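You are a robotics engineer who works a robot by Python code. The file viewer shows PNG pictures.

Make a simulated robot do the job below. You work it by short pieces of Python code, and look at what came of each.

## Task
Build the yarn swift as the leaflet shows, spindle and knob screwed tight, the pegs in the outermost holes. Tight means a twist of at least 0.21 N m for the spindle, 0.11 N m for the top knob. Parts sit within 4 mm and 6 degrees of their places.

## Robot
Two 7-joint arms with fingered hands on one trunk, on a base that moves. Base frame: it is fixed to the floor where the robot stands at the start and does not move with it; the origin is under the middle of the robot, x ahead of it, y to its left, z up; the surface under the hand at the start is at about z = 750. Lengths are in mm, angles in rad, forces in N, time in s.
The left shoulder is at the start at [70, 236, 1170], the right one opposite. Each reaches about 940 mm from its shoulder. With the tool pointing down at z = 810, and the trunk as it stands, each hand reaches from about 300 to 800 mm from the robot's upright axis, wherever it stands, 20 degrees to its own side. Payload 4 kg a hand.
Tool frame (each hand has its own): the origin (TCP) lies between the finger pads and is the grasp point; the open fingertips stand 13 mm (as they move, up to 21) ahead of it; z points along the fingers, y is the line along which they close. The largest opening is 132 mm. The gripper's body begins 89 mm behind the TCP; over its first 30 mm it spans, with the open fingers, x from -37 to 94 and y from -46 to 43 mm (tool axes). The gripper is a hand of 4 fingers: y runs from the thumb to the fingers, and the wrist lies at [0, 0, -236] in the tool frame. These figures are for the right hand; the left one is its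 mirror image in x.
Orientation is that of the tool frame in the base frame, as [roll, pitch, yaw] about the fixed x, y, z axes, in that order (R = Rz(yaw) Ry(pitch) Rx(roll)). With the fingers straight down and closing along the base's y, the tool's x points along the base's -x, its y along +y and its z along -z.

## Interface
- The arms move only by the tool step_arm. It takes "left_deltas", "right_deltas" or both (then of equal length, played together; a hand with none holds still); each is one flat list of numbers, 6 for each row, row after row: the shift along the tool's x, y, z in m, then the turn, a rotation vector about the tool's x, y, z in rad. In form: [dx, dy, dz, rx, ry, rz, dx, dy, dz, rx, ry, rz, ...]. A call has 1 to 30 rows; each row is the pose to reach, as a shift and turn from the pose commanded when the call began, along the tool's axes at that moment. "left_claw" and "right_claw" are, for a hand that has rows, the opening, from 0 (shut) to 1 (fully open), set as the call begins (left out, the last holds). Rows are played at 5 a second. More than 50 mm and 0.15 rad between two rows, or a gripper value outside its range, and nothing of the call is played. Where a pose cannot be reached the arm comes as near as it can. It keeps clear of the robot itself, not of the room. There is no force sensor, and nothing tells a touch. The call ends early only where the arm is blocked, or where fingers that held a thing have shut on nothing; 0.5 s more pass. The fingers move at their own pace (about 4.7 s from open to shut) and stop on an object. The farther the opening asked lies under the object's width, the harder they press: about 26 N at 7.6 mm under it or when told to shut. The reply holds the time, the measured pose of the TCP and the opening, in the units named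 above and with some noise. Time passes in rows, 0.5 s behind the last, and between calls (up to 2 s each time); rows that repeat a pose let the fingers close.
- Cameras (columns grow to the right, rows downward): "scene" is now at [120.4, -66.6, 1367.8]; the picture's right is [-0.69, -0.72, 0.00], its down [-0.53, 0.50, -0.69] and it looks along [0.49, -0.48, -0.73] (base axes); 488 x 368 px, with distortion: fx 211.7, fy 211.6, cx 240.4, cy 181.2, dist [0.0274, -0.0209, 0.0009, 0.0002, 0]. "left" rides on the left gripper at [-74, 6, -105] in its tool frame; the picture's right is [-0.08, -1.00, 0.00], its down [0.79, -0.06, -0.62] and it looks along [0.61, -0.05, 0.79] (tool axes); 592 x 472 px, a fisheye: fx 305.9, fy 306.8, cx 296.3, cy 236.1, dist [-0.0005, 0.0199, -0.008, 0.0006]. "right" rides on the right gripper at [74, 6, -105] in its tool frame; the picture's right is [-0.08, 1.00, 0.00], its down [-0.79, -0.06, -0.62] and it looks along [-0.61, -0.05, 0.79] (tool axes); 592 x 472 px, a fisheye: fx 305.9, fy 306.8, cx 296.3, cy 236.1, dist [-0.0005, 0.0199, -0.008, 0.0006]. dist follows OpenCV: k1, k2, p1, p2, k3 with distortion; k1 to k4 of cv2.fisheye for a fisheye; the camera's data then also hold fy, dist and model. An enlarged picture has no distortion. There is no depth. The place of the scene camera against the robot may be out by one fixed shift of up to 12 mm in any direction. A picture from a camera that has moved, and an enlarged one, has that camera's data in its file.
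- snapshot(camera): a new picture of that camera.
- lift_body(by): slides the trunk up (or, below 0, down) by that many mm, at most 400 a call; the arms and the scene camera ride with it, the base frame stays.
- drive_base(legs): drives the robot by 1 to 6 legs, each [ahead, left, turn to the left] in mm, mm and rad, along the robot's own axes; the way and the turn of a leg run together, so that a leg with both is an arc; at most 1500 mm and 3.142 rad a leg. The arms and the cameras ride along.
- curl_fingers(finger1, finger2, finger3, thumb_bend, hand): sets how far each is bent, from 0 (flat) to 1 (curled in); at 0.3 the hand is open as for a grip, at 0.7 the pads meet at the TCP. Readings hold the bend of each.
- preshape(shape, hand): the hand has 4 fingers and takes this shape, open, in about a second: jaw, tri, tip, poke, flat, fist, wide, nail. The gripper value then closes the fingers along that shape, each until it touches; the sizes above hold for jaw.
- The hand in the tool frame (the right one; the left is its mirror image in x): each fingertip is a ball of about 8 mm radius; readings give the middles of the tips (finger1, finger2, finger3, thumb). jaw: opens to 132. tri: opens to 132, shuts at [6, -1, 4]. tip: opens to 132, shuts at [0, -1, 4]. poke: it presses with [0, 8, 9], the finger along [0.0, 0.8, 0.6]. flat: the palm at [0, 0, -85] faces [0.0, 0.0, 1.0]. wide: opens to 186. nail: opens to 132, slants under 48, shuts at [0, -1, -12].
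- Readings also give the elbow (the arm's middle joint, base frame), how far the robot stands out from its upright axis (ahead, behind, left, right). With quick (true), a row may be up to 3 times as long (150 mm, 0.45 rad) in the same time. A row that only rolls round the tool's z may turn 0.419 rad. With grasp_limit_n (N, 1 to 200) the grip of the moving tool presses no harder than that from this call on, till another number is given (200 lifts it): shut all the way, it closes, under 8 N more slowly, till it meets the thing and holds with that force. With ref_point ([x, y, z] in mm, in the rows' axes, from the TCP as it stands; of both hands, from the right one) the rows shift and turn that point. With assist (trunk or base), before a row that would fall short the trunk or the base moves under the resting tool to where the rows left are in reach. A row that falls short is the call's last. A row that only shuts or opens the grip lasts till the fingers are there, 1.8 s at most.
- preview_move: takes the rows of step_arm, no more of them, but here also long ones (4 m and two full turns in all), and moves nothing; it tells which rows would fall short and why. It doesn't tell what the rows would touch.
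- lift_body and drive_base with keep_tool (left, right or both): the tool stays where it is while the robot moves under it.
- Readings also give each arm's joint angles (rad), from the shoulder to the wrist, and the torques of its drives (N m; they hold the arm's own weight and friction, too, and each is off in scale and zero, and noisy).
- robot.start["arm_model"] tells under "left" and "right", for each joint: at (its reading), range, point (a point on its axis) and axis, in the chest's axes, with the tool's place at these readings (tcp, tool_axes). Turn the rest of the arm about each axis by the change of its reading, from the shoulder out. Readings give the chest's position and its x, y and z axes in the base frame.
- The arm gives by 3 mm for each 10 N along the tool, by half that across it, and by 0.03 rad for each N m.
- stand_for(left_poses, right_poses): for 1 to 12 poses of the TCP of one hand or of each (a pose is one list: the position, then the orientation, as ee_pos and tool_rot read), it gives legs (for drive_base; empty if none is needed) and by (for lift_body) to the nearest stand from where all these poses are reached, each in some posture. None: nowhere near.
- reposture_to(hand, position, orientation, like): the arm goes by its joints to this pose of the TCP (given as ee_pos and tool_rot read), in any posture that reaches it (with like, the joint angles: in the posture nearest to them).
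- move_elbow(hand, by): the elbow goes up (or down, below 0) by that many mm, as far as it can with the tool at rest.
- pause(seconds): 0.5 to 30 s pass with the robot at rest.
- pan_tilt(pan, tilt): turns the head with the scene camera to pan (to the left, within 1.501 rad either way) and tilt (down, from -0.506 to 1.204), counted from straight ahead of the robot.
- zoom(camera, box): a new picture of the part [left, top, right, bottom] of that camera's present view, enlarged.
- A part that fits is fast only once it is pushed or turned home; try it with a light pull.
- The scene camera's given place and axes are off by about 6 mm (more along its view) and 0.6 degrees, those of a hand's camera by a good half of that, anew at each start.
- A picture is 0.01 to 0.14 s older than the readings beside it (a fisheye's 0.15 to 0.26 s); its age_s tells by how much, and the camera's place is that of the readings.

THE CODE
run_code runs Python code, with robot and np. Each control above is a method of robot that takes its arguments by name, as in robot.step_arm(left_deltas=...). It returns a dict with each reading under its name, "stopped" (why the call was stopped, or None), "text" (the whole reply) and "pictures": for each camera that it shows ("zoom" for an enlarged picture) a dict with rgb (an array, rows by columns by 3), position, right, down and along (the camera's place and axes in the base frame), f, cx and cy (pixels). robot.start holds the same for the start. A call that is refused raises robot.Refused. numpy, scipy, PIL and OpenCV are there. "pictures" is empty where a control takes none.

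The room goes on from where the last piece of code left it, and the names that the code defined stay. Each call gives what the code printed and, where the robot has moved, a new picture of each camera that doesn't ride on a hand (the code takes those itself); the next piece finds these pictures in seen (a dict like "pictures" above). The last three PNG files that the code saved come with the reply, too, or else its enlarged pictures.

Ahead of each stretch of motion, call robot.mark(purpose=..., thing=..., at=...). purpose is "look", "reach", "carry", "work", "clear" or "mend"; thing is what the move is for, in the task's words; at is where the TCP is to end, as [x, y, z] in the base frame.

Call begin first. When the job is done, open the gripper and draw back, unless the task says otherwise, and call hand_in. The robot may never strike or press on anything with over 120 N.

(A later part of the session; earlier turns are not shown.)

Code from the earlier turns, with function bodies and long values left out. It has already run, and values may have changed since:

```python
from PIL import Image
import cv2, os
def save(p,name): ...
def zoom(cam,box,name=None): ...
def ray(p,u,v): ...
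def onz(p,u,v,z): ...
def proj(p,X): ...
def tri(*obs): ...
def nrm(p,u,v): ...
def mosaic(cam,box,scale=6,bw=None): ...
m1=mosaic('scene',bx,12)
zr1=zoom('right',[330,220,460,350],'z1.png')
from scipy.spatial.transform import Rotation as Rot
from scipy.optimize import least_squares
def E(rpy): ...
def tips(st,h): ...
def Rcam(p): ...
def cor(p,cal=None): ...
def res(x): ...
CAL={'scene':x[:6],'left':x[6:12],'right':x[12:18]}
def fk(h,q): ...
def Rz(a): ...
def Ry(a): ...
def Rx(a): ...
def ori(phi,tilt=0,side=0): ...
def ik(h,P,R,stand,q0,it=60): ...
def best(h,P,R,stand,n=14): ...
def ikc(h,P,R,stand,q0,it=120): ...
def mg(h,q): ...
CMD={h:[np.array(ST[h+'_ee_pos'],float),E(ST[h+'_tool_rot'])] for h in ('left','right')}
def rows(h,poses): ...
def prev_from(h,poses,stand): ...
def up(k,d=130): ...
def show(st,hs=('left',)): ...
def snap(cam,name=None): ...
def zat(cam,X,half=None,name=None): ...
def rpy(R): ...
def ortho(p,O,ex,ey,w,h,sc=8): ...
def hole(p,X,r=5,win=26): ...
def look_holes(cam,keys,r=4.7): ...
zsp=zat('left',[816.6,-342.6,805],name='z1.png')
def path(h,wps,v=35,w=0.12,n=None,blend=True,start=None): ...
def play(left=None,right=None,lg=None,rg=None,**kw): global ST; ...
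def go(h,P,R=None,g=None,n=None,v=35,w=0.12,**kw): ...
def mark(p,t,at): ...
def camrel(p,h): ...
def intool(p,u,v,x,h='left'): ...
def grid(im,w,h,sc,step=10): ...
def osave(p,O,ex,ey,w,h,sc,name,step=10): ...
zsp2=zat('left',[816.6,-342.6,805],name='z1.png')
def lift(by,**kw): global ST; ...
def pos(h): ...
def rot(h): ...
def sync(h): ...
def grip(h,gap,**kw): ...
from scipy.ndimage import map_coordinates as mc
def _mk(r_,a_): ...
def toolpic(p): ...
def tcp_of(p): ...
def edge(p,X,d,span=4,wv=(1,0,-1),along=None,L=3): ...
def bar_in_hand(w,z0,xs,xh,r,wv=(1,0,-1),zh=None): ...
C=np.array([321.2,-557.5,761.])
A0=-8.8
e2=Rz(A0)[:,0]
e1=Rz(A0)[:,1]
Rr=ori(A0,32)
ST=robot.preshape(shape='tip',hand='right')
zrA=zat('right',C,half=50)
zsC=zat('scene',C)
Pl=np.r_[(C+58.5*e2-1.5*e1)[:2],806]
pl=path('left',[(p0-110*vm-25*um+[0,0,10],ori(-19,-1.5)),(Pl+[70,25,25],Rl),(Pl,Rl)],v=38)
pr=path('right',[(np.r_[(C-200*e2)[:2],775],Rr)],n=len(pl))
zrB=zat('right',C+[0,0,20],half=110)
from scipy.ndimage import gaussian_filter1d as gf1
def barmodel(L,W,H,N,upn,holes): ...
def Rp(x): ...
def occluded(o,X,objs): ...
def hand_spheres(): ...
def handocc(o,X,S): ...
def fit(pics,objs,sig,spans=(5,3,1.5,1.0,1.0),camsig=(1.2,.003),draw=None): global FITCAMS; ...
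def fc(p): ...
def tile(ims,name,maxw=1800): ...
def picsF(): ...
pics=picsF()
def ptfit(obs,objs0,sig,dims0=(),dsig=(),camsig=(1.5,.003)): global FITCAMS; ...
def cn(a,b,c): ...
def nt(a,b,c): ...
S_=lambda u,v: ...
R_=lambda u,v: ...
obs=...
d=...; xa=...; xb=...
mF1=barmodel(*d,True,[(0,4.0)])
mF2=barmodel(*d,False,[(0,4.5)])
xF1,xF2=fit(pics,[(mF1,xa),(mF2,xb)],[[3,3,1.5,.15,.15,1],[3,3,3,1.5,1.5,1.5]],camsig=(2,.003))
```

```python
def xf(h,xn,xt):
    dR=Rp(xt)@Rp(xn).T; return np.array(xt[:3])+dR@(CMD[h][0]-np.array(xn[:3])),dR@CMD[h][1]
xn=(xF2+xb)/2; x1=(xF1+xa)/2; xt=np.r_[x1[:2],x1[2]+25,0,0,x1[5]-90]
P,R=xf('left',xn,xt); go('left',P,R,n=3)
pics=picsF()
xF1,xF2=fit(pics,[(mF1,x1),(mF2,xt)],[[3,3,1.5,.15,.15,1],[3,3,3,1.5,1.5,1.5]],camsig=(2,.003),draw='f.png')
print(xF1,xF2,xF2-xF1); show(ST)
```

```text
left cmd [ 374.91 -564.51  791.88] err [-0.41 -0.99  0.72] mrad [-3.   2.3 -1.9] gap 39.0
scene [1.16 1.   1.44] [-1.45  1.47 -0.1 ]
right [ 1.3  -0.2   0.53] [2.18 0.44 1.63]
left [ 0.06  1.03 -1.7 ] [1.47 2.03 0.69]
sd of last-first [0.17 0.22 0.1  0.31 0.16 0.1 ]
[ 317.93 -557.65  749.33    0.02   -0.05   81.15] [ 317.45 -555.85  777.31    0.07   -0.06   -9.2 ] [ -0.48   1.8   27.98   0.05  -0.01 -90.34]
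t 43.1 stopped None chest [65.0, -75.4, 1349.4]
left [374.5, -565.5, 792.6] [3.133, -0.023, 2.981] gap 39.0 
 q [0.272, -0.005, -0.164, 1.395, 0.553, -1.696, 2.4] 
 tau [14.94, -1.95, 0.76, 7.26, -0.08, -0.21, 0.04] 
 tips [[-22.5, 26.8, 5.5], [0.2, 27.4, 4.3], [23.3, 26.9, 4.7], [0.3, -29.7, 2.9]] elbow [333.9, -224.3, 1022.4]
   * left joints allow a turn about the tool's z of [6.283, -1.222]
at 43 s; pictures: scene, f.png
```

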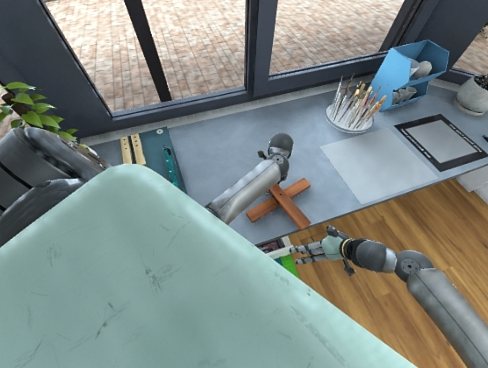

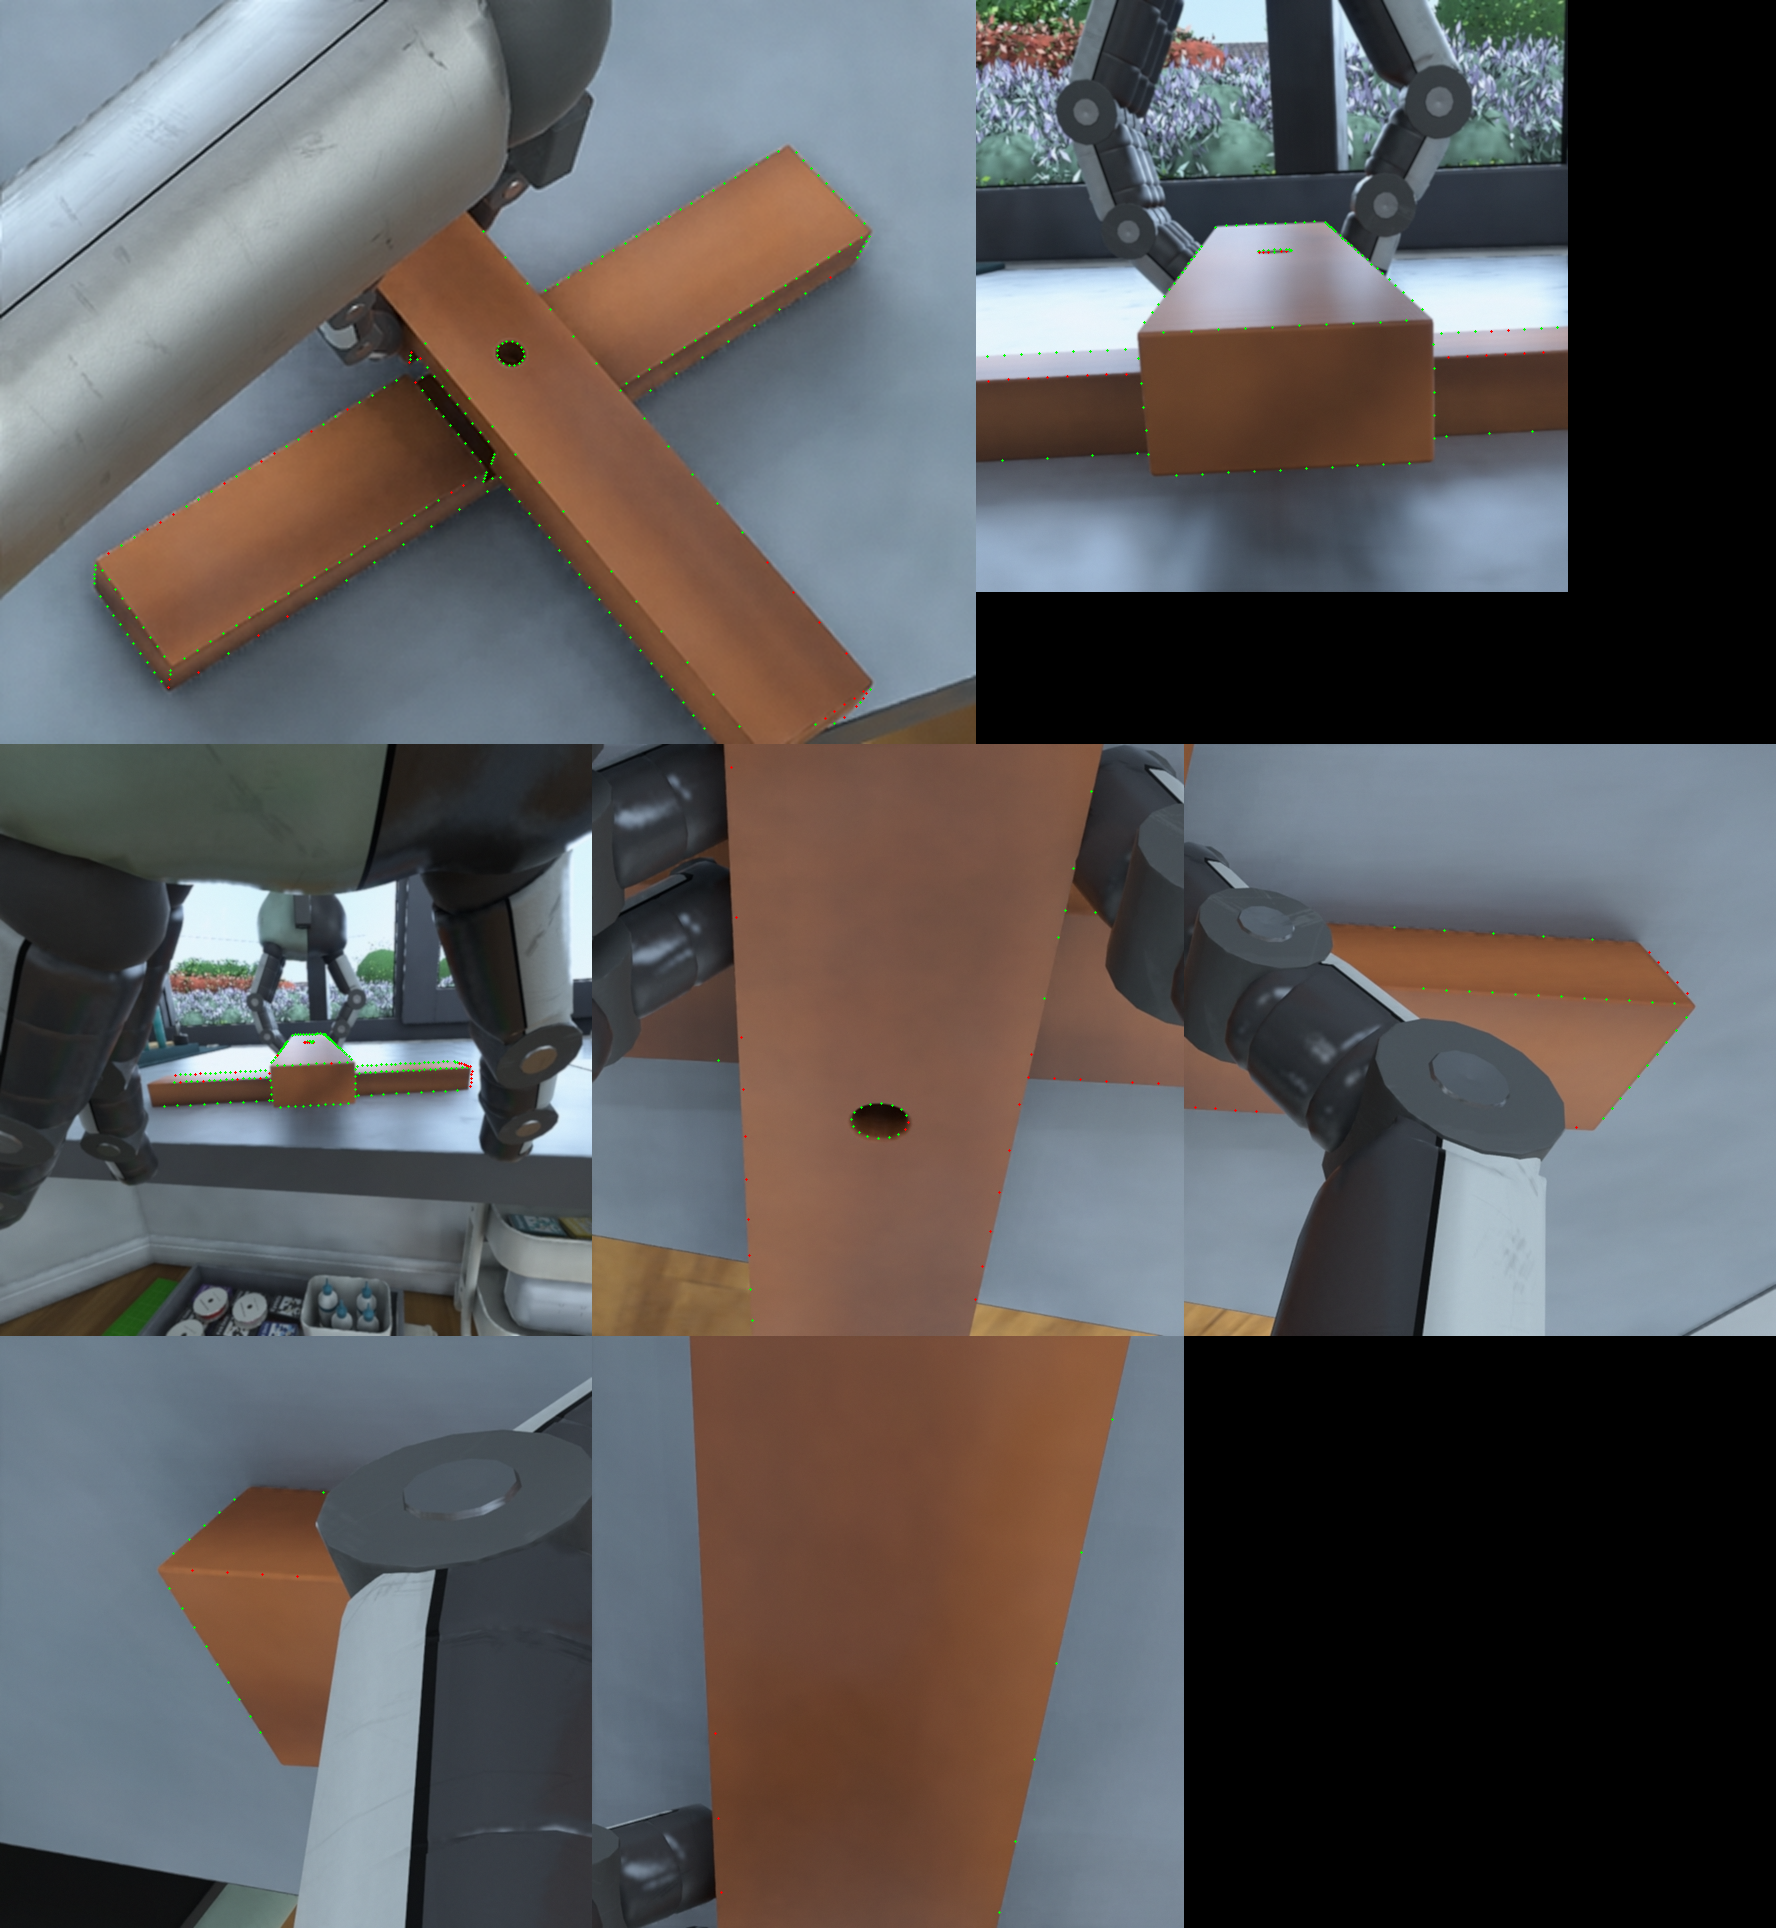

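```python
obs=[(*S_(511,353),1,cn(0,0,1),.5),(*S_(873,684),1,cn(-1,-1,1),.8),(*S_(788,146),0,cn(-1,-1,1),.8),(*S_(871,232),0,cn(-1,1,1),.8),(*S_(95,566),0,cn(1,-1,1),.8),(*S_(172,667),0,cn(1,1,1),.8),(*S_(169,690),0,cn(1,1,0),.8),(*S_(409,375),0,nt(1,-1,1),.8),
(*R_(1138,333),1,cn(-1,1,1),1.5),(*R_(1434,320),1,cn(-1,-1,1),1.5),(*R_(1153,477),1,cn(-1,1,0),1.5),(*R_(1435,461),1,cn(-1,-1,0),1.5),(*R_(1276,251),1,cn(0,0,1),1),(*R_(1286,388.5),0,cn(0,0,.5),1),(*R_(1206,410),0,nt(1,1,.5),1.2),(*R_(1372,401),0,nt(-1,1,.5),1.2),
(pics[3],880-592,1121-744,1,cn(0,0,1),1),(pics[4],1696-1184,1006-744,0,cn(-1,-1,1),1.5),(pics[4],1638-1184,941-744,0,cn(-1,-1,0),1.5),(pics[4],1594-1184,1130-744,0,cn(-1,1,1),1.5),(pics[5],157,1569-1336,0,cn(1,-1,1),2),(pics[5],252,1487-1336,0,cn(1,-1,0),2),(pics[5],282,1766-1336,0,cn(1,1,1),2)]
(xa,xb),d=ptfit(obs,[[319,-557,750,0,0,A0+90],xF2],[[3,3,1.5,.15,.15,1],[5,5,5,1.5,1.5,1.5]],[299.5,43.6,21.7,45],[.5,.3,.3,1],camsig=(2,.003)); print(xa,xb,xb-xa,d)
```

```text
res [ 0.3  0.3 -0.1 -0.  -0.3 -0.1  0.   0.   0.8 -2.5  0.2  0.5 -0.1  1.9 -0.9 -0.3 -0.4 -0.2  0.1  0.6  0.2  0.1  0.1 -0.5  0.3  0.4 -0.7 -1.2  0.2  0.5  0.4
  0.3  0.1 -0.2 -0.2 -0.3  0.5  0.8 -0.  -0.   0.3  0.2 -0.8  0.3  0.1 -0.4]
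scene [0.99 0.52 0.1 ] [-1.02  0.57 -0.33]
right [ 1.27 -0.52 -0.22] [ 0.98  0.65 -0.27]
left [ 0.59  0.31 -2.28] [ 0.22 -0.46  0.49]
[ 318.49 -557.23  749.32    0.01    0.04   81.24] [ 318.17 -556.17  777.18   -0.04   -0.16   -9.2 ] [ -0.31   1.06  27.86  -0.05  -0.2  -90.44] [299.53  43.41  21.73  44.71]
at 43 s; pictures: none, as the robot has not moved
```

```python
wp=[xf('left',xb,np.r_[xa[:2],xa[2]+hz,0,0,xa[5]-90]) for hz in (25,22,17,12,8,4,1,-1)]
play(left=wp); show(ST)
zs_=zat('scene',C,name='z1.png'); zr_=zat('right',C+[0,0,20],half=110); Image.fromarray(zr_['rgb'][::-1,::-1]).save('z2.png'); zl_=zat('left',C+[0,0,10],half=90,name='z3.png')
```

```text
left cmd [ 375.33 -565.15  762.86] err [-0.83 -1.75  8.44] mrad [-5.9  6.9 -3.5] gap 40.0
t 45.2 stopped None chest [64.4, -71.8, 1350.6]
left [374.5, -566.9, 771.3] [3.136, -0.03, 2.987] gap 40.0 
 q [0.283, -0.04, -0.115, 1.316, 0.543, -1.625, 2.377] 
 tau [7.35, -2.34, -0.62, 1.45, -0.1, 0.49, 0.11] 
 tips [[-22.5, 26.8, 5.5], [0.2, 27.4, 4.3], [22.5, 26.4, 4.1], [0.5, -29.0, 3.0]] elbow [324.1, -226.3, 1026.6]
   * left joints allow a turn about the tool's z of [6.283, -1.396]
at 45 s; pictures: scene, z1.png, z2.png, z3.png
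```

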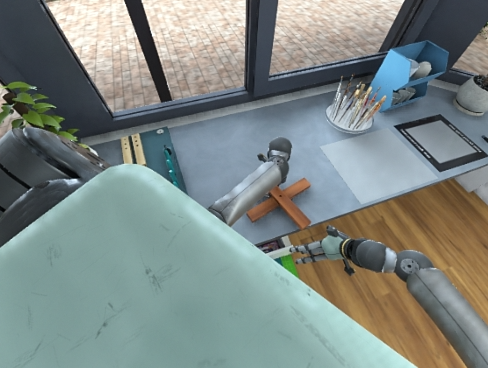

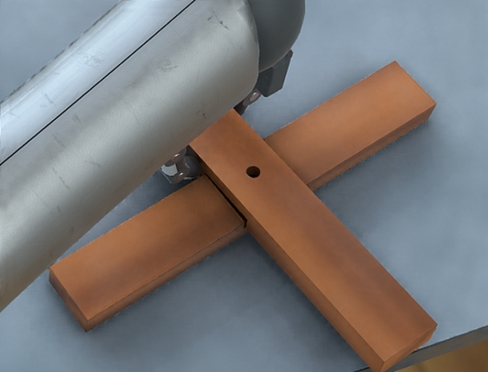

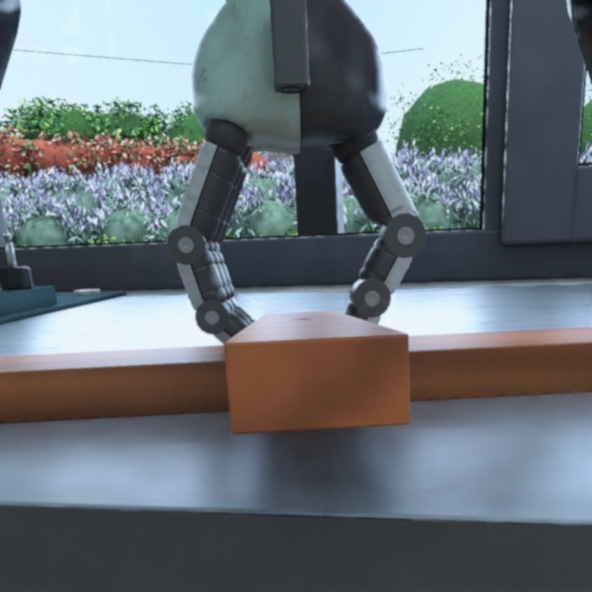

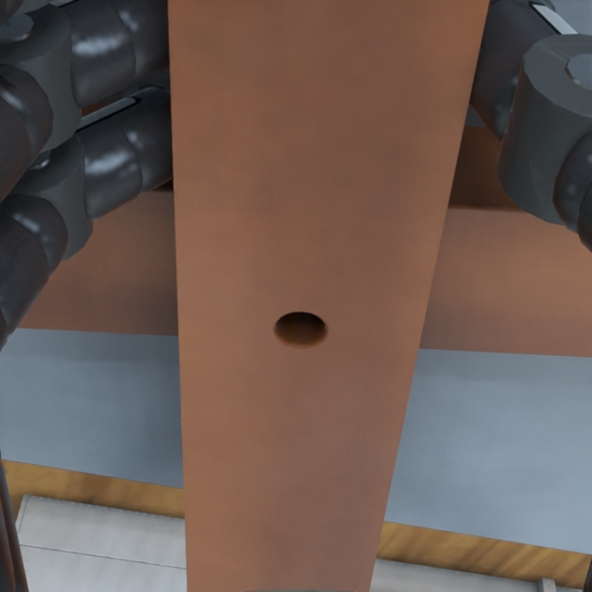

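```python
pics=picsF()
mF1=barmodel(299.6,43.7,21.8,45,True,[(0,4.0)]); mF2=barmodel(299.6,43.7,21.8,45,False,[(0,4.5)])
Rq=lambda u,v:(zr_,591-u,591-v)
obs=[(zs_,253.5,171.5,1,cn(0,0,1),.5),(zs_,437,325,1,cn(-1,-1,1),1),(zs_,385,362,1,cn(-1,1,1),1),(zs_,396,61,0,cn(-1,-1,1),1),(zs_,436.5,104.5,0,cn(-1,1,1),1),(zs_,49.5,269.5,0,cn(1,-1,1),1),(zs_,87,320,0,cn(1,1,1),1),
(*Rq(225,343),1,cn(-1,1,1),1),(*Rq(409,335),1,cn(-1,-1,1),1),(*Rq(233,433),1,cn(-1,1,0),1),(*Rq(410,424),1,cn(-1,-1,0),1),(*Rq(304,319.5),1,cn(0,0,1),1),(zl_,300.5,329.5,1,cn(0,0,1),1)]
(xa2,xb2),d=ptfit(obs,[xa,np.r_[xa[:2],760,0,3,A0]],[[1,1,.3,.1,.1,1],[5,5,5,2,4,2]],[299.5,43.6,21.7,45],[.1,.1,.1,.1],camsig=(1.5,.003)); print(xa2,xb2,xb2-xa2)
xF1,xF2=fit(pics,[(mF1,xa2),(mF2,xb2)],[[3,3,1.5,.15,.15,1],[3,3,3,1.5,1.5,1.5]],spans=(2,1.5,1,1),camsig=(2,.003))
print(xF1,xF2,xF2-xF1)
Image.fromarray(zs_['rgb'][120:270,170:370]).resize((1200,900),Image.BICUBIC).save('z1.png')
```

```text
res [ 0.2  0.4  0.5 -0.4 -0.9 -0.5 -0.9  0.4  0.4  0.2  0.1 -1.5  0.5  1.1 -0.5  0.1  0.1  0.3  0.4 -0.3  0.  -0.2  0.1  0.1  0.   0.1]
scene [0.49 0.   0.89] [-0.84  0.55  0.12]
right [ 0.47 -0.83 -0.13] [ 0.2   0.66 -0.11]
left [ 0.24  0.82 -0.21] [-0.56  0.15 -0.06]
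[ 318.83 -557.08  749.34    0.02    0.06   81.07] [ 318.31 -557.48  762.79    0.28    4.92   -8.82] [ -0.52  -0.39  13.44   0.26   4.86 -89.89]
scene [0.49 1.13 0.44] [-0.87  1.24 -0.48]
right [ 0.1  -1.26  0.15] [ 0.37  0.92 -0.8 ]
left [ 0.26  0.17 -2.29] [-2.09 -1.83  0.41]
sd of last-first [0.17 0.19 0.09 0.26 0.14 0.09]
[ 318.73 -557.23  749.59   -0.02    0.02   81.15] [ 317.94 -557.2   762.6    -0.2     4.86   -8.71] [ -0.8    0.04  13.01  -0.18   4.84 -89.86]
at 45 s; pictures: z1.png
```

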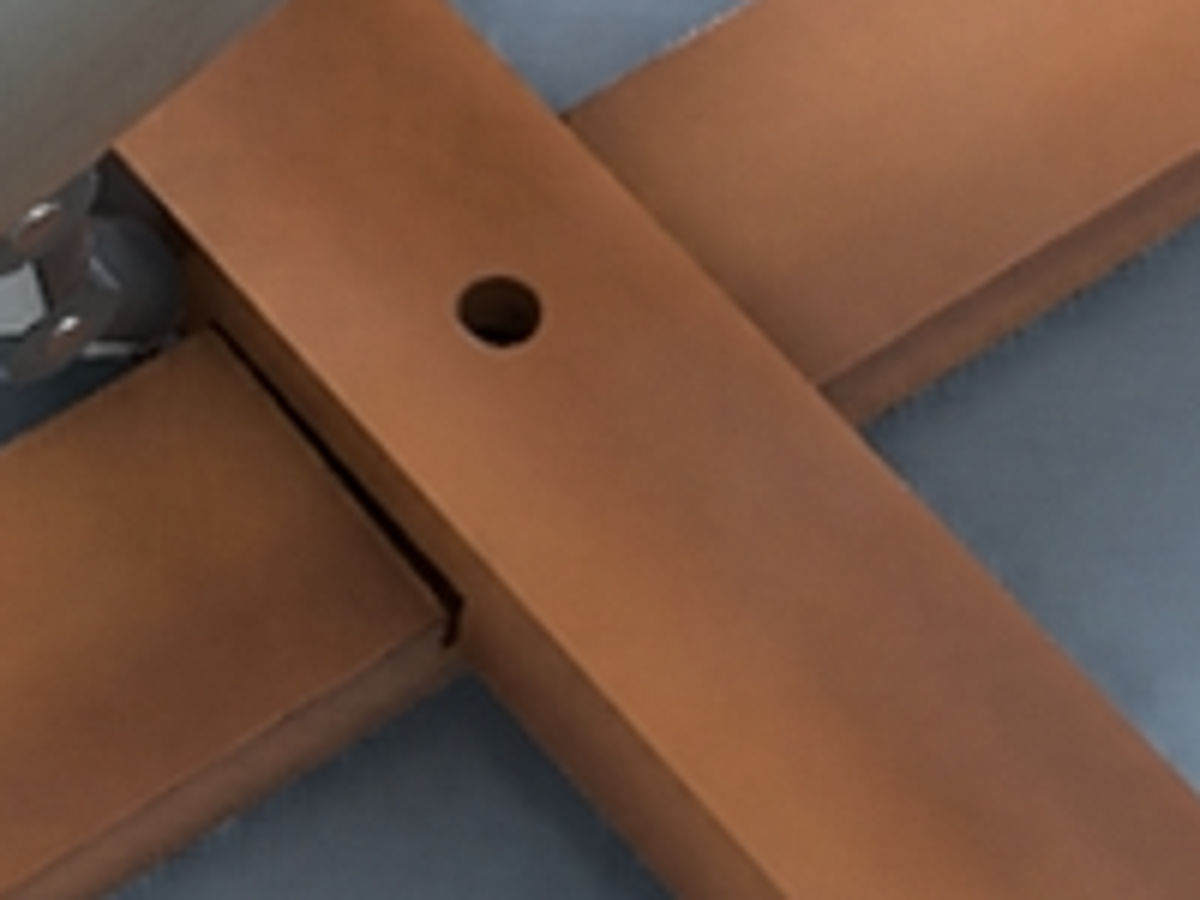

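```python
mark('mend','upper foot',[376,-565,765])
xn=(xF2+xb2)/2; x1=(xF1+xa2)/2
xt=np.r_[x1[:2],x1[2]+14,0,0.8,xn[5]]
dR=Rp(xt)@Rp(xn).T; Pe=np.r_[CMD['left'][0][:2],771.0]
P=xt[:3]+dR@(Pe-xn[:3]); R=dR@CMD['left'][1]; print(P)
go('left',P,R,n=4); show(ST)
def fitF(x1,x2,draw=None,spans=(4,2.5,1.5,1,1)):
    global pics
    pics=picsF(); a,b=fit(pics,[(mF1,x1),(mF2,x2)],[[1,1,.5,.1,.1,.5],[3,3,3,1.5,1.5,1.5]],spans=spans,camsig=(2,.003),draw=draw)
    print(a,b,'\n rel e2,e1,z',Rz(A0).T@(b-a)[:3],b[3:5],b[5]-a[5]+90); return a,b
xF1,xF2=fitF(x1,np.r_[xt[:4],0,xt[5]],'f.png')
```

```text
[ 375.26 -564.85  775.87]
left cmd [ 375.26 -564.85  775.87] err [-0.36 -0.05 -0.27] mrad [ 4.6  4.6 -2.5] gap 40.0
t 46.3 stopped None chest [64.2, -75.1, 1350.0]
left [374.9, -564.9, 775.6] [3.126, 0.042, 2.988] gap 40.0 
 q [0.267, 0.01, -0.236, 1.356, 0.588, -1.635, 2.435] 
 tau [13.98, -1.08, 1.14, 6.61, 0.13, -0.26, 0.03] 
 tips [[-22.9, 27.9, 5.0], [0.2, 28.0, 4.5], [23.1, 27.0, 4.7], [0.5, -29.0, 3.0]] elbow [339.0, -220.5, 1019.5]
   * left joints allow a turn about the tool's z of [6.283, -1.396]
scene [ 1.03 -0.61  1.14] [-2.17  1.51 -0.42]
right [ 1.11 -2.39 -1.25] [-0.75  0.24 -0.01]
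left [ 2.62 -1.69 -1.87] [-0.85  2.9   0.9 ]
sd of last-first [0.21 0.22 0.1  0.34 0.14 0.09]
[ 318.73 -556.6   749.65   -0.04    0.03   81.31] [ 317.62 -556.03  761.08   -0.34    0.25   -8.77] 
 rel e2,e1,z [-1.18  0.39 11.43] [-0.34  0.25] -0.08480782177790047
at 46 s; pictures: scene, f.png
```

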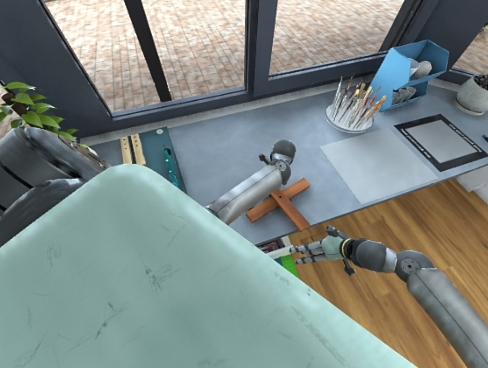

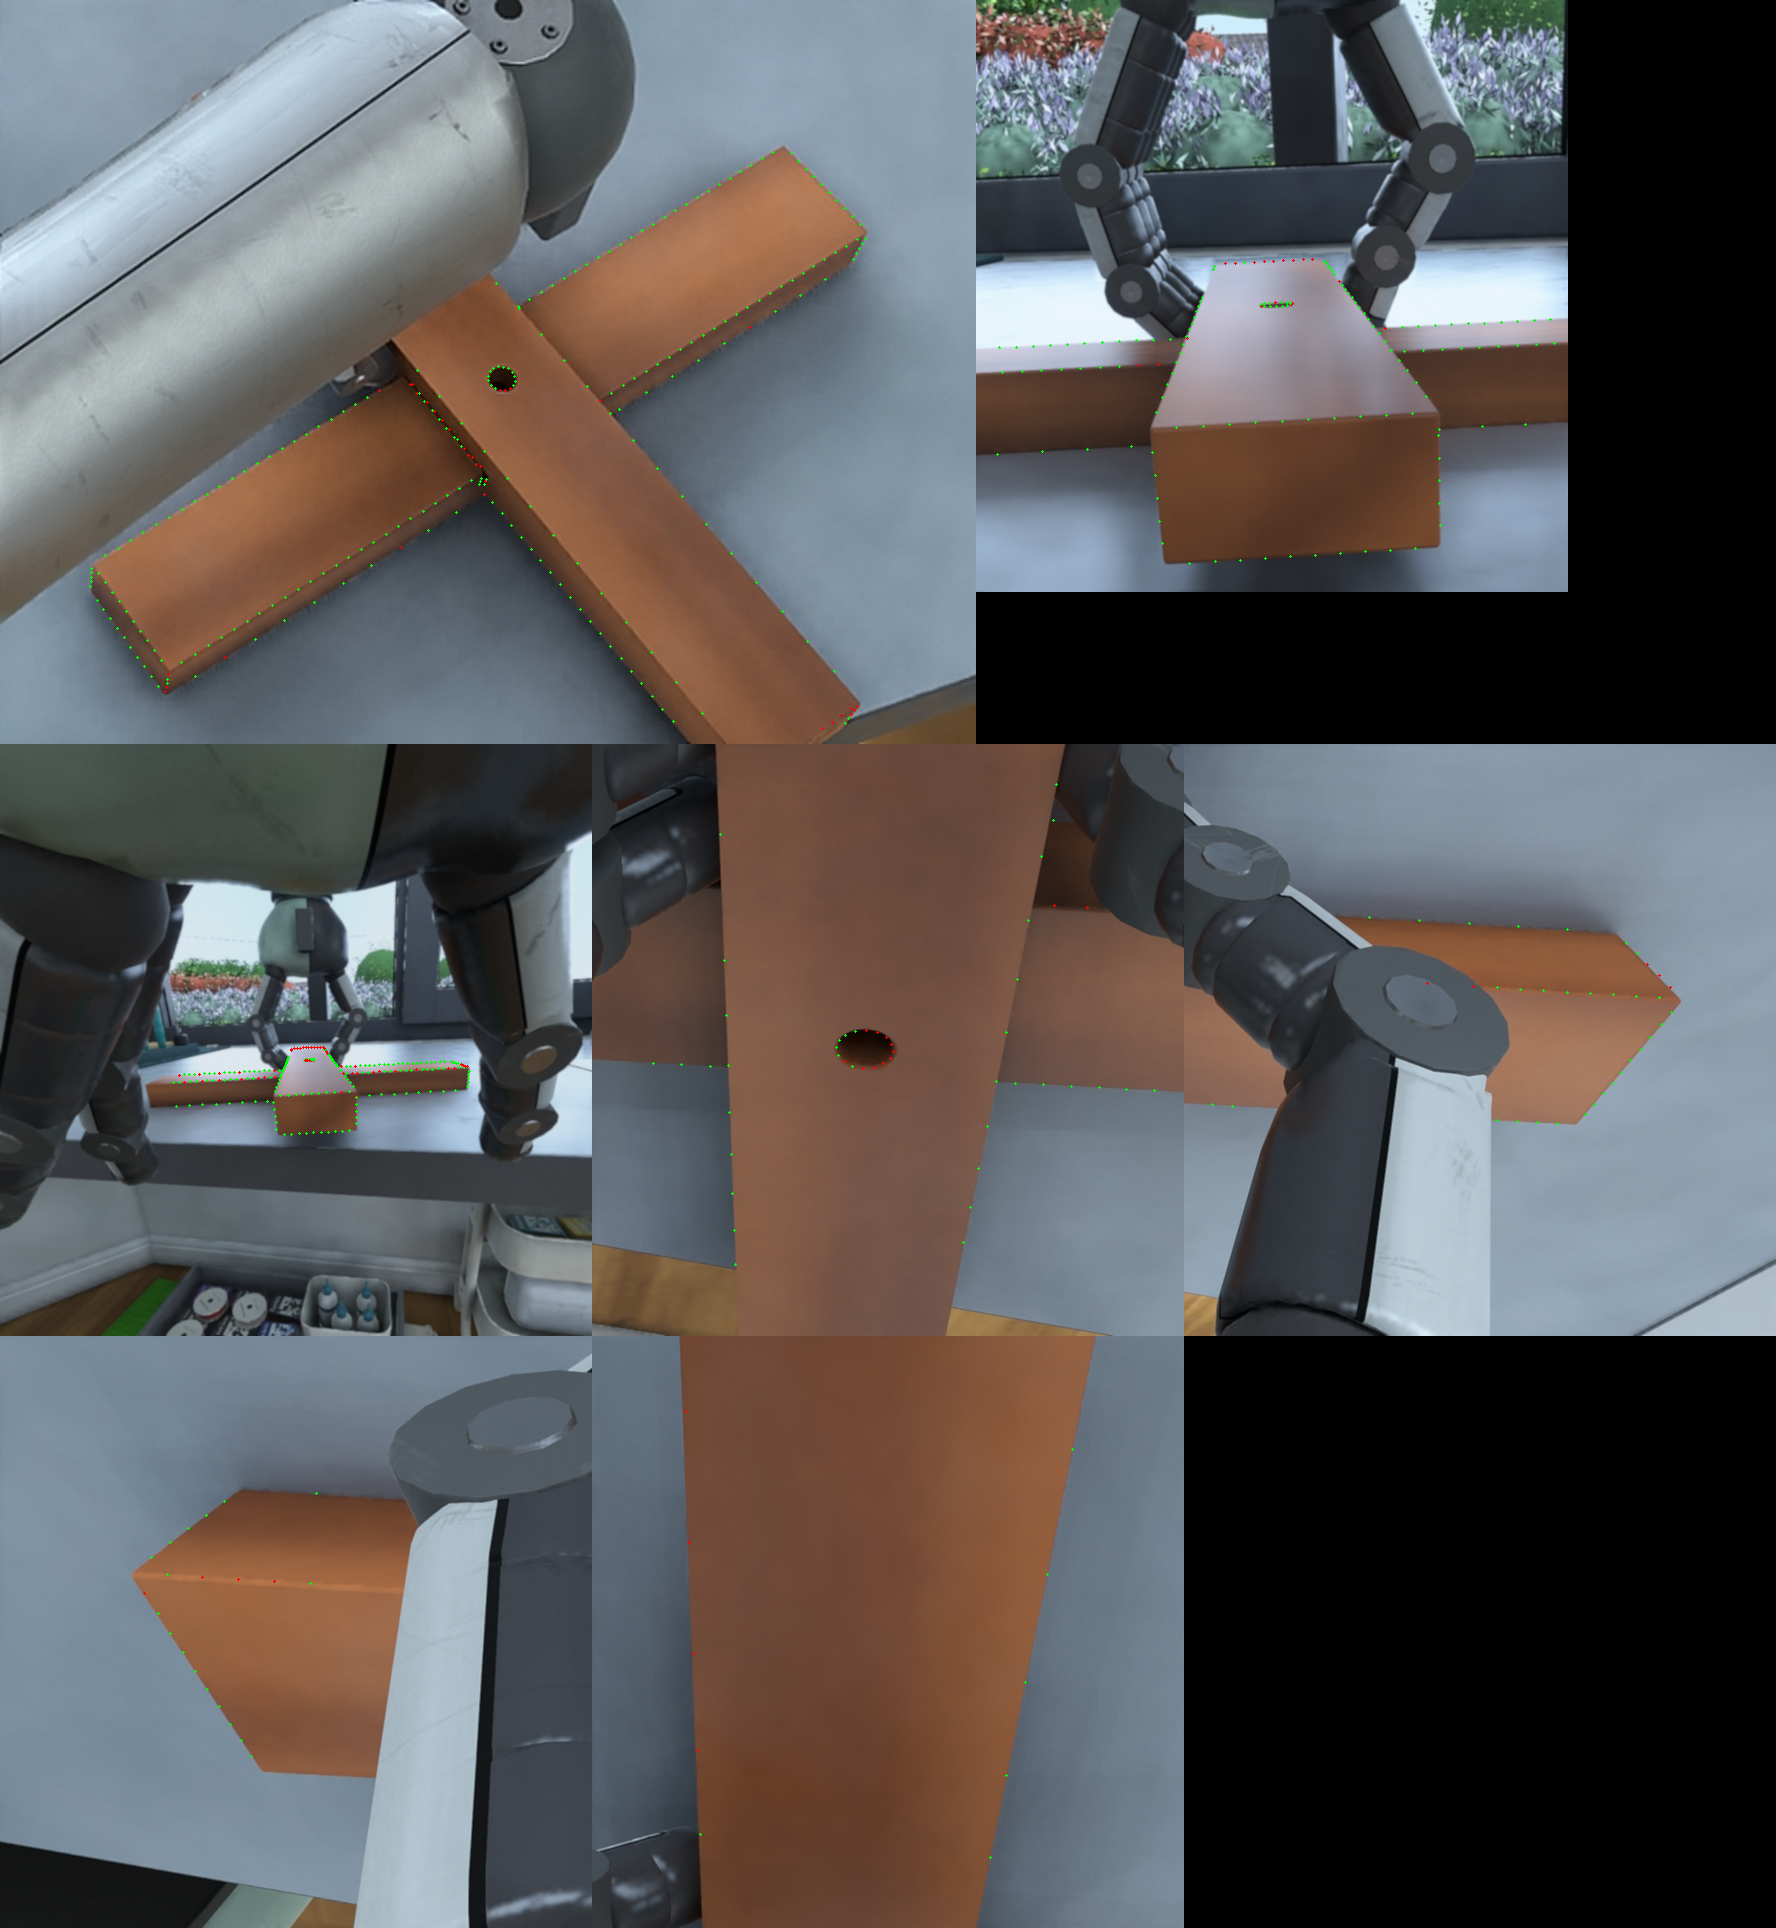

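```python
P,R=CMD['left']; d=1.3*e2-0.2*e1
play(left=[(P+d*0.8+[0,0,.6],R),(P+d,R),(P+d-[0,0,2.5],R),(P+d-[0,0,5],R)]); show(ST)
xF1,xF2=fitF(x1,np.r_[x1[:2],x1[2]+7,0,0.3,xt[5]])
zr_=zat('right',C+[0,0,10],half=110); zs_=zat('scene',C); tile([zs_['rgb'],zr_['rgb'][::-1,::-1]],'z1.png')
```

```text
left cmd [ 376.51 -565.25  770.87] err [-1.81  0.05  1.73] mrad [ 0.8 -0.8 -1.7] gap 39.9
t 47.4 stopped None chest [64.5, -75.2, 1350.2]
left [374.7, -565.2, 772.6] [3.129, 0.048, 2.989] gap 39.9 
 q [0.269, 0.007, -0.23, 1.339, 0.586, -1.616, 2.435] 
 tau [14.64, -2.14, 0.98, 7.15, 0.02, -0.14, 0.03] 
 tips [[-22.9, 27.9, 5.0], [0.2, 28.0, 4.5], [23.1, 27.0, 4.7], [0.5, -29.0, 3.0]] elbow [338.0, -217.8, 1024.7]
   * left joints allow a turn about the tool's z of [6.283, -1.396]
scene [1.24 0.45 1.2 ] [-0.77  1.81  1.58]
right [ 0.55 -1.88 -1.67] [ 1.69  1.79 -0.28]
left [ 1.61  1.22 -3.07] [-0.6   2.68  1.25]
sd of last-first [0.22 0.22 0.11 0.44 0.14 0.08]
[ 319.18 -556.8   749.44    0.01    0.02   81.06] [ 319.65 -556.45  755.67   -0.55   -1.95   -8.8 ] 
 rel e2,e1,z [0.41 0.42 6.23] [-0.55 -1.95] 0.1426632068453415
at 47 s; pictures: scene, z1.png
```

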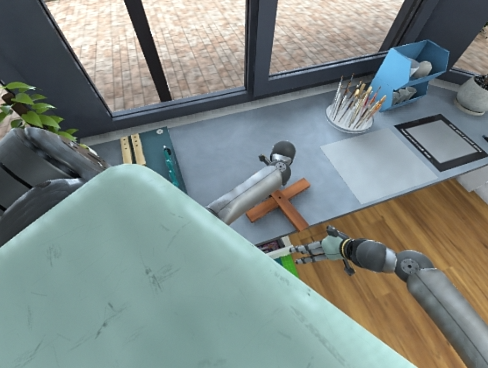

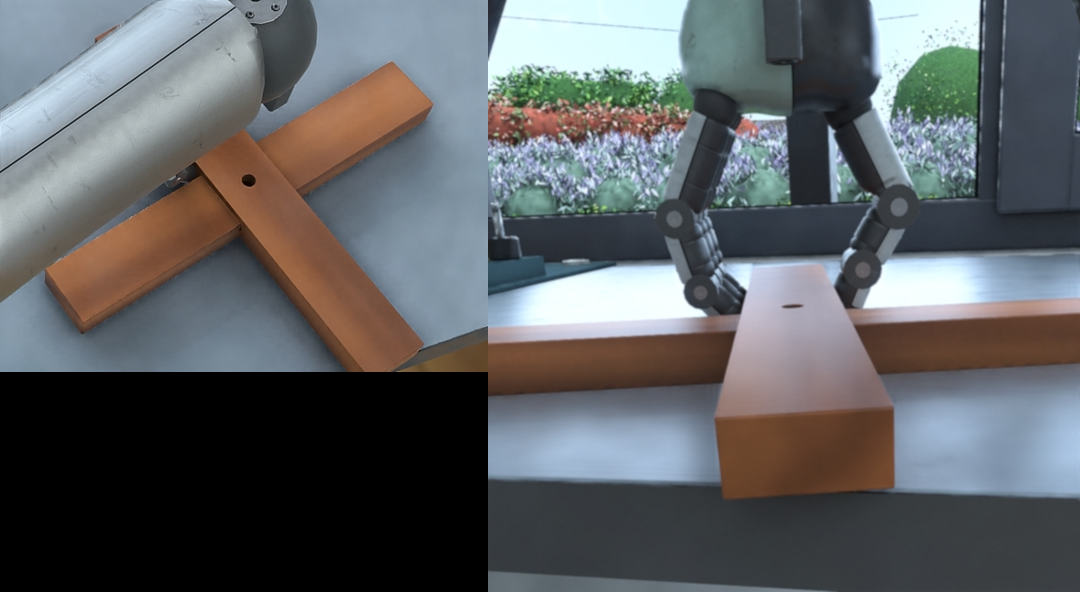

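```python
mark('carry','upper foot',[375,-565,764])
P,R=CMD['left']
go('left',P-[0,0,8]-0.3*e2,Rot.from_rotvec(np.radians(0.8)*e1).as_matrix()@R,n=3); show(ST)
xF1,xF2=fitF(xF1,np.r_[xF1[:2],xF1[2]+.5,0,0,xt[5]])
zr_=zat('right',C+[0,0,10],half=110); zs_=zat('scene',C); tile([zs_['rgb'],zr_['rgb'][::-1,::-1]],'z1.png')
# spindle: top and hub from the earlier views
print(tri((cor(zsp),288.5,366.5),(cor(m1),643,291),(cor(zr1),270,389)))
for z,(u,v),(a,b) in ((zsp,(288.5,366.5),((262,253),(226,440))),(zsp2,(293,393),((256,255),(205,471)))):
    print(onz(cor(z),u,v,828),onz(cor(z),*a,794),onz(cor(z),*b,794))
zq=zat('right',[816,-342,800],name='z2.png'); print(proj(cor(zq),[[816,-342,z] for z in (776,796,828)]))
```

```text
left cmd [ 376.21 -565.2   762.87] err [-1.71 -2.4   2.43] mrad [-2.5 -2.3 -3.8] gap 39.9
t 48.2 stopped None chest [64.1, -74.9, 1350.3]
left [374.5, -567.6, 765.3] [3.132, 0.036, 2.987] gap 39.9 
 q [0.269, -0.01, -0.202, 1.318, 0.576, -1.593, 2.419] 
 tau [12.47, -1.44, 1.22, 6.0, 0.07, 0.05, 0.01] 
 tips [[-22.9, 27.9, 5.0], [0.2, 28.0, 4.5], [23.1, 27.0, 4.7], [0.5, -29.0, 3.0]] elbow [330.9, -221.7, 1022.0]
   * left joints allow a turn about the tool's z of [6.283, -1.396]
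scene [0.92 1.02 1.8 ] [-0.05  1.41  1.18]
right [ 0.55 -1.63 -0.65] [ 1.94  1.33 -0.08]
left [ 0.92  0.33 -3.41] [-2.49  0.52  0.02]
sd of last-first [0.17 0.14 0.08 0.37 0.14 0.08]
[ 319.18 -556.58  749.45   -0.01    0.     81.08] [ 318.93 -556.52  750.62   -0.56   -0.27   -8.9 ] 
 rel e2,e1,z [-0.26  0.02  1.18] [-0.56 -0.27] 0.012687179712031593
(array([ 815.71, -342.27,  828.88]), [0.7, 0.64, 0.7])
[ 815.33 -341.83  828.  ] [ 830.62 -346.58  794.  ] [ 800.71 -336.48  794.  ]
[ 812.97 -340.92  828.  ] [ 828.16 -346.01  794.  ] [ 798.45 -335.58  794.  ]
[[253.33 220.7 ]
 [260.5  258.45]
 [272.26 320.35]]
at 48 s; pictures: scene, z1.png, z2.png
```

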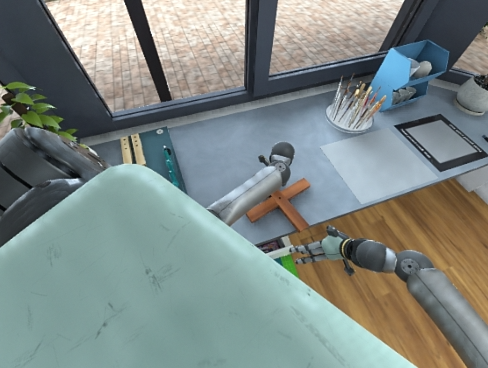

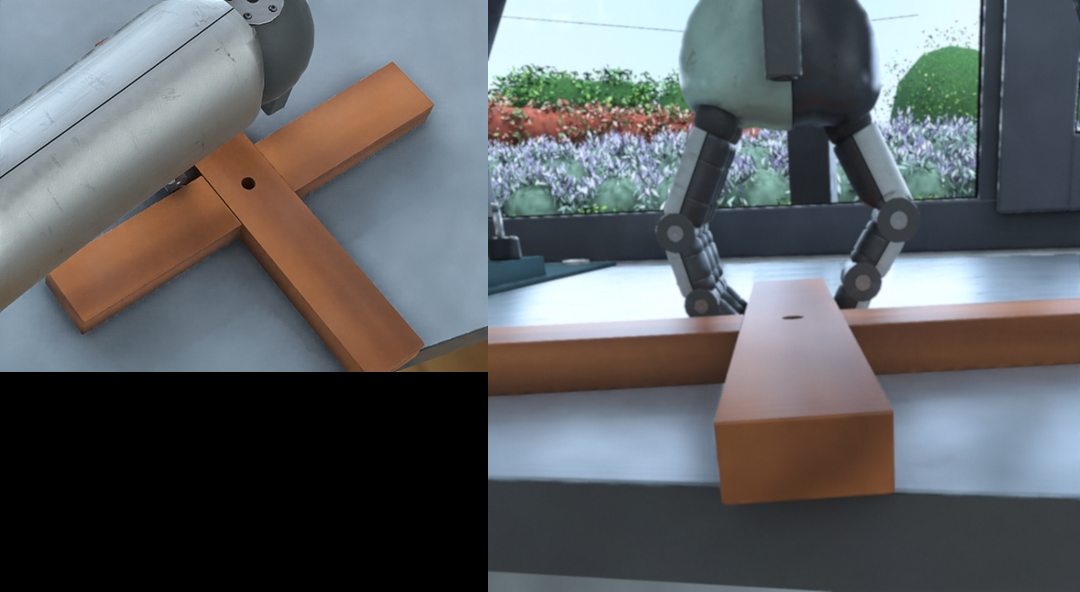

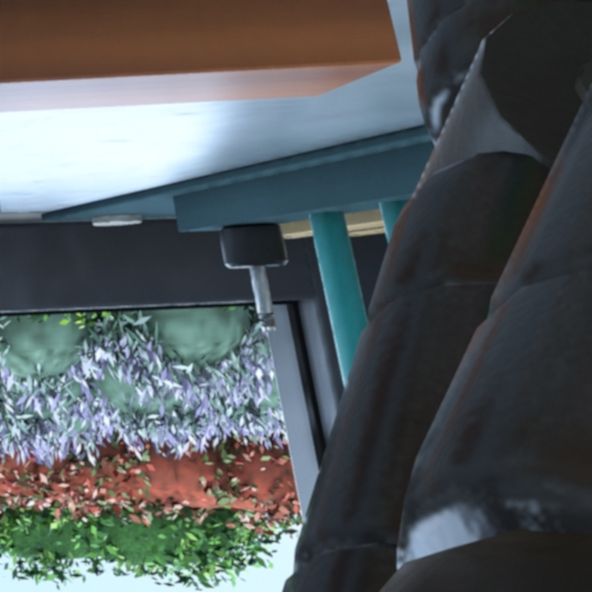

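```python
C=np.array([319.1,-556.8,761.]); SP=np.array([814.5,-341.6,0])
mark('clear','upper foot',CMD['left'][0]+[0,0,50])
grip('left',52)
mark('reach','spindle',SP+[0,0,791])
P,R=CMD['left']
pl=path('left',[(P+[0,0,45],R),(np.array([660,-450,905]),ori(-28)),(SP+[-8,-25,905],ori(-35)),(SP+[0,0,862],ori(-35))],v=40)
pr=path('right',[(np.r_[(C-130*e2)[:2],770],Rr)],n=len(pl)-4); pr=[tuple(CMD['right'])]*2+pr
play(left=pl,right=pr,rg=54,lg=46); show(ST,('left','right'))
zl_=zat('left',SP+[0,0,805]); zr_=zat('right',C-60*e2,half=130); zs_=zat('scene',C); tile([zl_['rgb'],zr_['rgb'][::-1,::-1],zs_['rgb']],'z1.png')
```

```text
left cmd [ 376.21 -565.2   762.87] err [ 0.29 -1.9   1.03] mrad [ 0.4 -2.8 -1.7] gap 51.1
left cmd [ 814.5 -341.6  862. ] err [-2.1 -1.6  0.4] mrad [-1.8 -3.6  2.3] gap 44.9
right cmd [ 190.63 -536.91  770.  ] err [ 2.37  0.21 -0.4 ] mrad [-1.6 -1.3 -3.8] gap 55.2
t 53.5 stopped None chest [67.2, -73.7, 1350.7]
left [812.4, -343.2, 862.4] [3.141, 0.004, 2.533] gap 44.9 
 q [0.323, 0.41, 0.812, 1.229, 0.185, -1.749, 1.274] 
 tau [10.13, 13.69, 0.27, 6.84, 0.08, -0.14, 0.11] 
 tips [[-23.2, 31.3, 6.7], [-0.1, 30.2, 5.1], [22.2, 30.9, 6.1], [-1.4, -31.8, 4.7]] elbow [496.9, -186.7, 1062.3]
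right [193.0, -536.7, 769.6] [-3.14, 0.56, 2.985] gap 55.2 
 q [0.618, 0.445, -1.216, 1.491, -0.74, -0.471, -0.801] 
 tau [10.53, 0.56, 7.34, 6.7, 0.71, 0.15, 0.1] 
 tips [[22.9, 100.7, -11.4], [0.2, 34.8, 5.0], [-23.0, 103.0, -12.6], [-0.5, -37.6, 3.1]] elbow [-225.8, -406.7, 1088.5]
   * left joints allow a turn about the tool's z of [5.585, -2.793]
   * right joints allow a turn about the tool's z of [3.84, -2.967]
at 53 s; pictures: scene, z1.png
```

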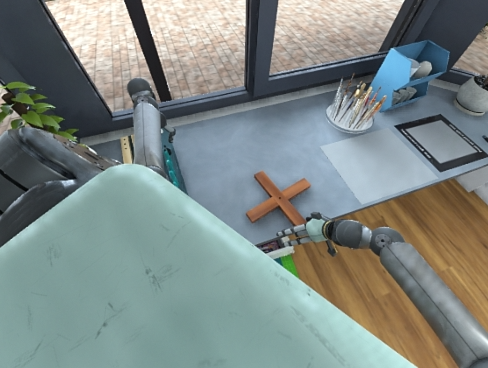

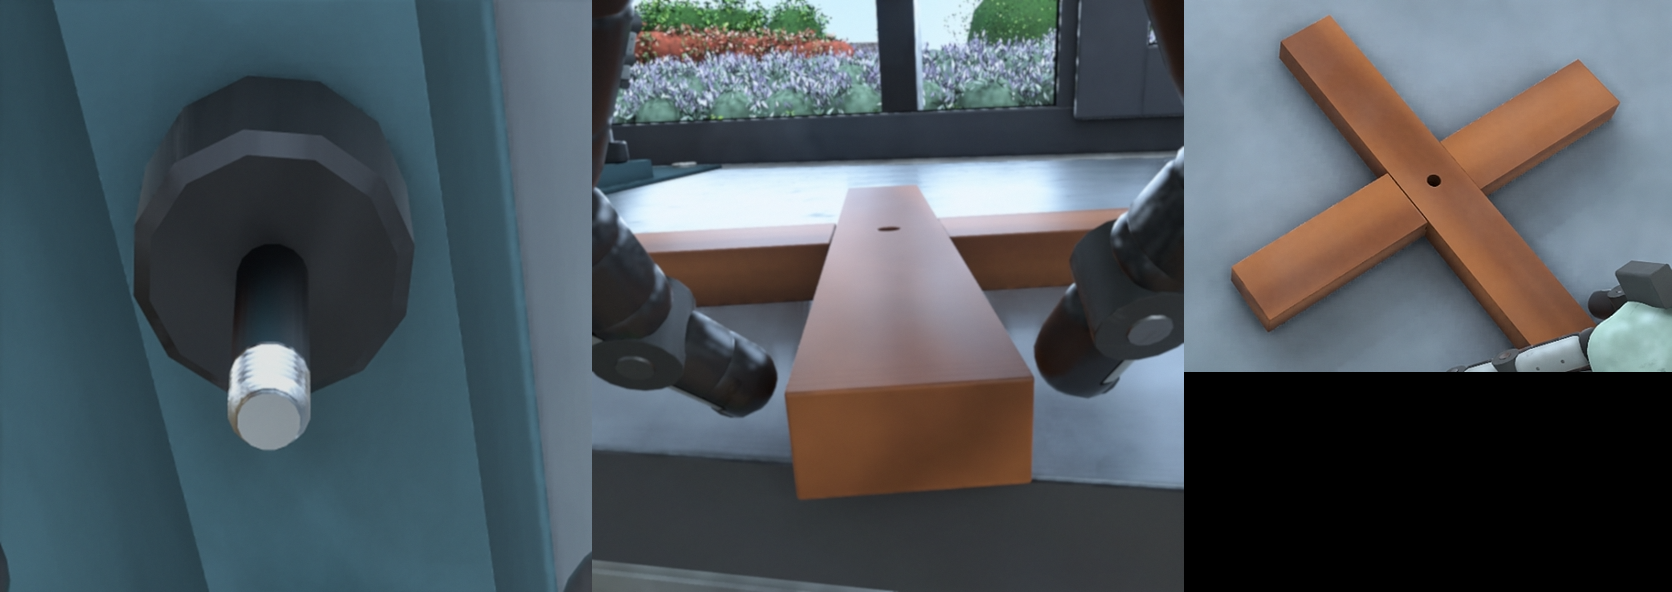

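```python
CAL['left']=CAL['left']+[1.1,0,-2.0,0,0,0]; CAL['right']=CAL['right']+[.8,-1.2,-.7,0,0,0]; CAL['scene']=CAL['scene']+[.8,.5,1,-.001,.0013,0]
def circ(p,pts,z):
    Q=np.array([onz(p,u,v,z) for u,v in pts]); so=least_squares(lambda a:np.hypot(Q[:,0]-a[0],Q[:,1]-a[1])-a[2],[*Q.mean(0)[:2],10]); return so.x,so.fun.std()
pts=[(241,128),(324,134),(387,182),(413,248),(405,319),(365,371),(134,293),(135,222),(172,159)]
for z in (791,793,795): print(z,circ(cor(zl_),pts,z))
for z in (827,829,831): print(z,onz(cor(zl_),268.5,419.5,z))
print(hole(zs_,C+[0,0,10.5],4.5),tcp_of(zl_)[0],pos('left'))
```

```text
791 (array([ 815.08, -340.03,   16.46]), np.float64(0.19035681411167243))
793 (array([ 815.8 , -340.48,   16.28]), np.float64(0.18827648906193328))
795 (array([ 816.52, -340.94,   16.1 ]), np.float64(0.18619616401219452))
827 [ 815.09 -339.96  827.  ]
829 [ 815.98 -340.53  829.  ]
831 [ 816.87 -341.09  831.  ]
(array([ 319.27, -556.7 ,  771.5 ]), array([249.46, 180.13]), np.float64(4.622900466696216), np.float64(0.055267372343934085)) [ 813.99 -342.93  863.61] [ 812.4 -343.2  862.4]
at 53 s; pictures: none, as the robot has not moved
```

```python
d=np.array([815.8,-340.5,790.5])-tcp_of(zl_)[0]
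P,R=CMD['left']
play(left=path('left',[(P+d*[1,1,.4],R),(P+d,R)],v=18))
zl_=zat('left',SP+[0,0,805],half=100); zsp_pre=zl_
play(left=[tuple(CMD['left'])],right=[tuple(CMD['right'])],lg=0,rg=0,grasp_limit_n=20); show(ST,('left','right'))
zl2_=zat('left',SP+[0,0,805],half=100); zr_=zat('right',C-60*e2,half=130); tile([zl_['rgb'],zl2_['rgb'],zr_['rgb'][::-1,::-1]],'z1.png')
```

```text
left cmd [ 816.31 -339.17  788.89] err [-0.11 -0.93 -1.29] mrad [-1.8 -3.6  2.3] gap 44.9
left cmd [ 816.31 -339.17  788.89] err [-0.31 -0.43 -0.99] mrad [-0.2 -4.8  4.3] gap 27.4
right cmd [ 190.63 -536.91  770.  ] err [ 2.07  0.41 -0.5 ] mrad [-1.6 -1.3 -3.8] gap 39.1
t 58.0 stopped None chest [67.0, -73.6, 1350.7]
left [816.0, -339.6, 787.9] [3.139, 0.004, 2.535] gap 27.4 
 q [0.346, 0.405, 0.84, 1.009, 0.182, -1.536, 1.255] 
 tau [10.91, 12.89, -0.18, 6.54, -0.08, -0.05, 0.04] 
 tips [[-22.7, 24.8, 5.4], [-0.2, 19.8, 5.2], [22.9, 14.0, 5.5], [-0.4, -23.2, 2.7]] elbow [498.4, -192.7, 1061.1]
right [192.7, -536.5, 769.5] [-3.14, 0.56, 2.985] gap 39.1 
 q [0.618, 0.445, -1.216, 1.491, -0.74, -0.471, -0.801] 
 tau [10.89, 0.01, 7.7, 7.04, 0.93, 0.31, -0.07] 
 tips [[23.0, 88.4, -1.0], [-0.2, 25.4, 4.7], [-22.8, 86.9, 0.4], [0.3, -29.0, 2.8]] elbow [-227.7, -406.5, 1088.9]
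   * left joints allow a turn about the tool's z of [6.109, -4.014]
   * right joints allow a turn about the tool's z of [3.84, -2.967]
at 58 s; pictures: scene, z1.png
```

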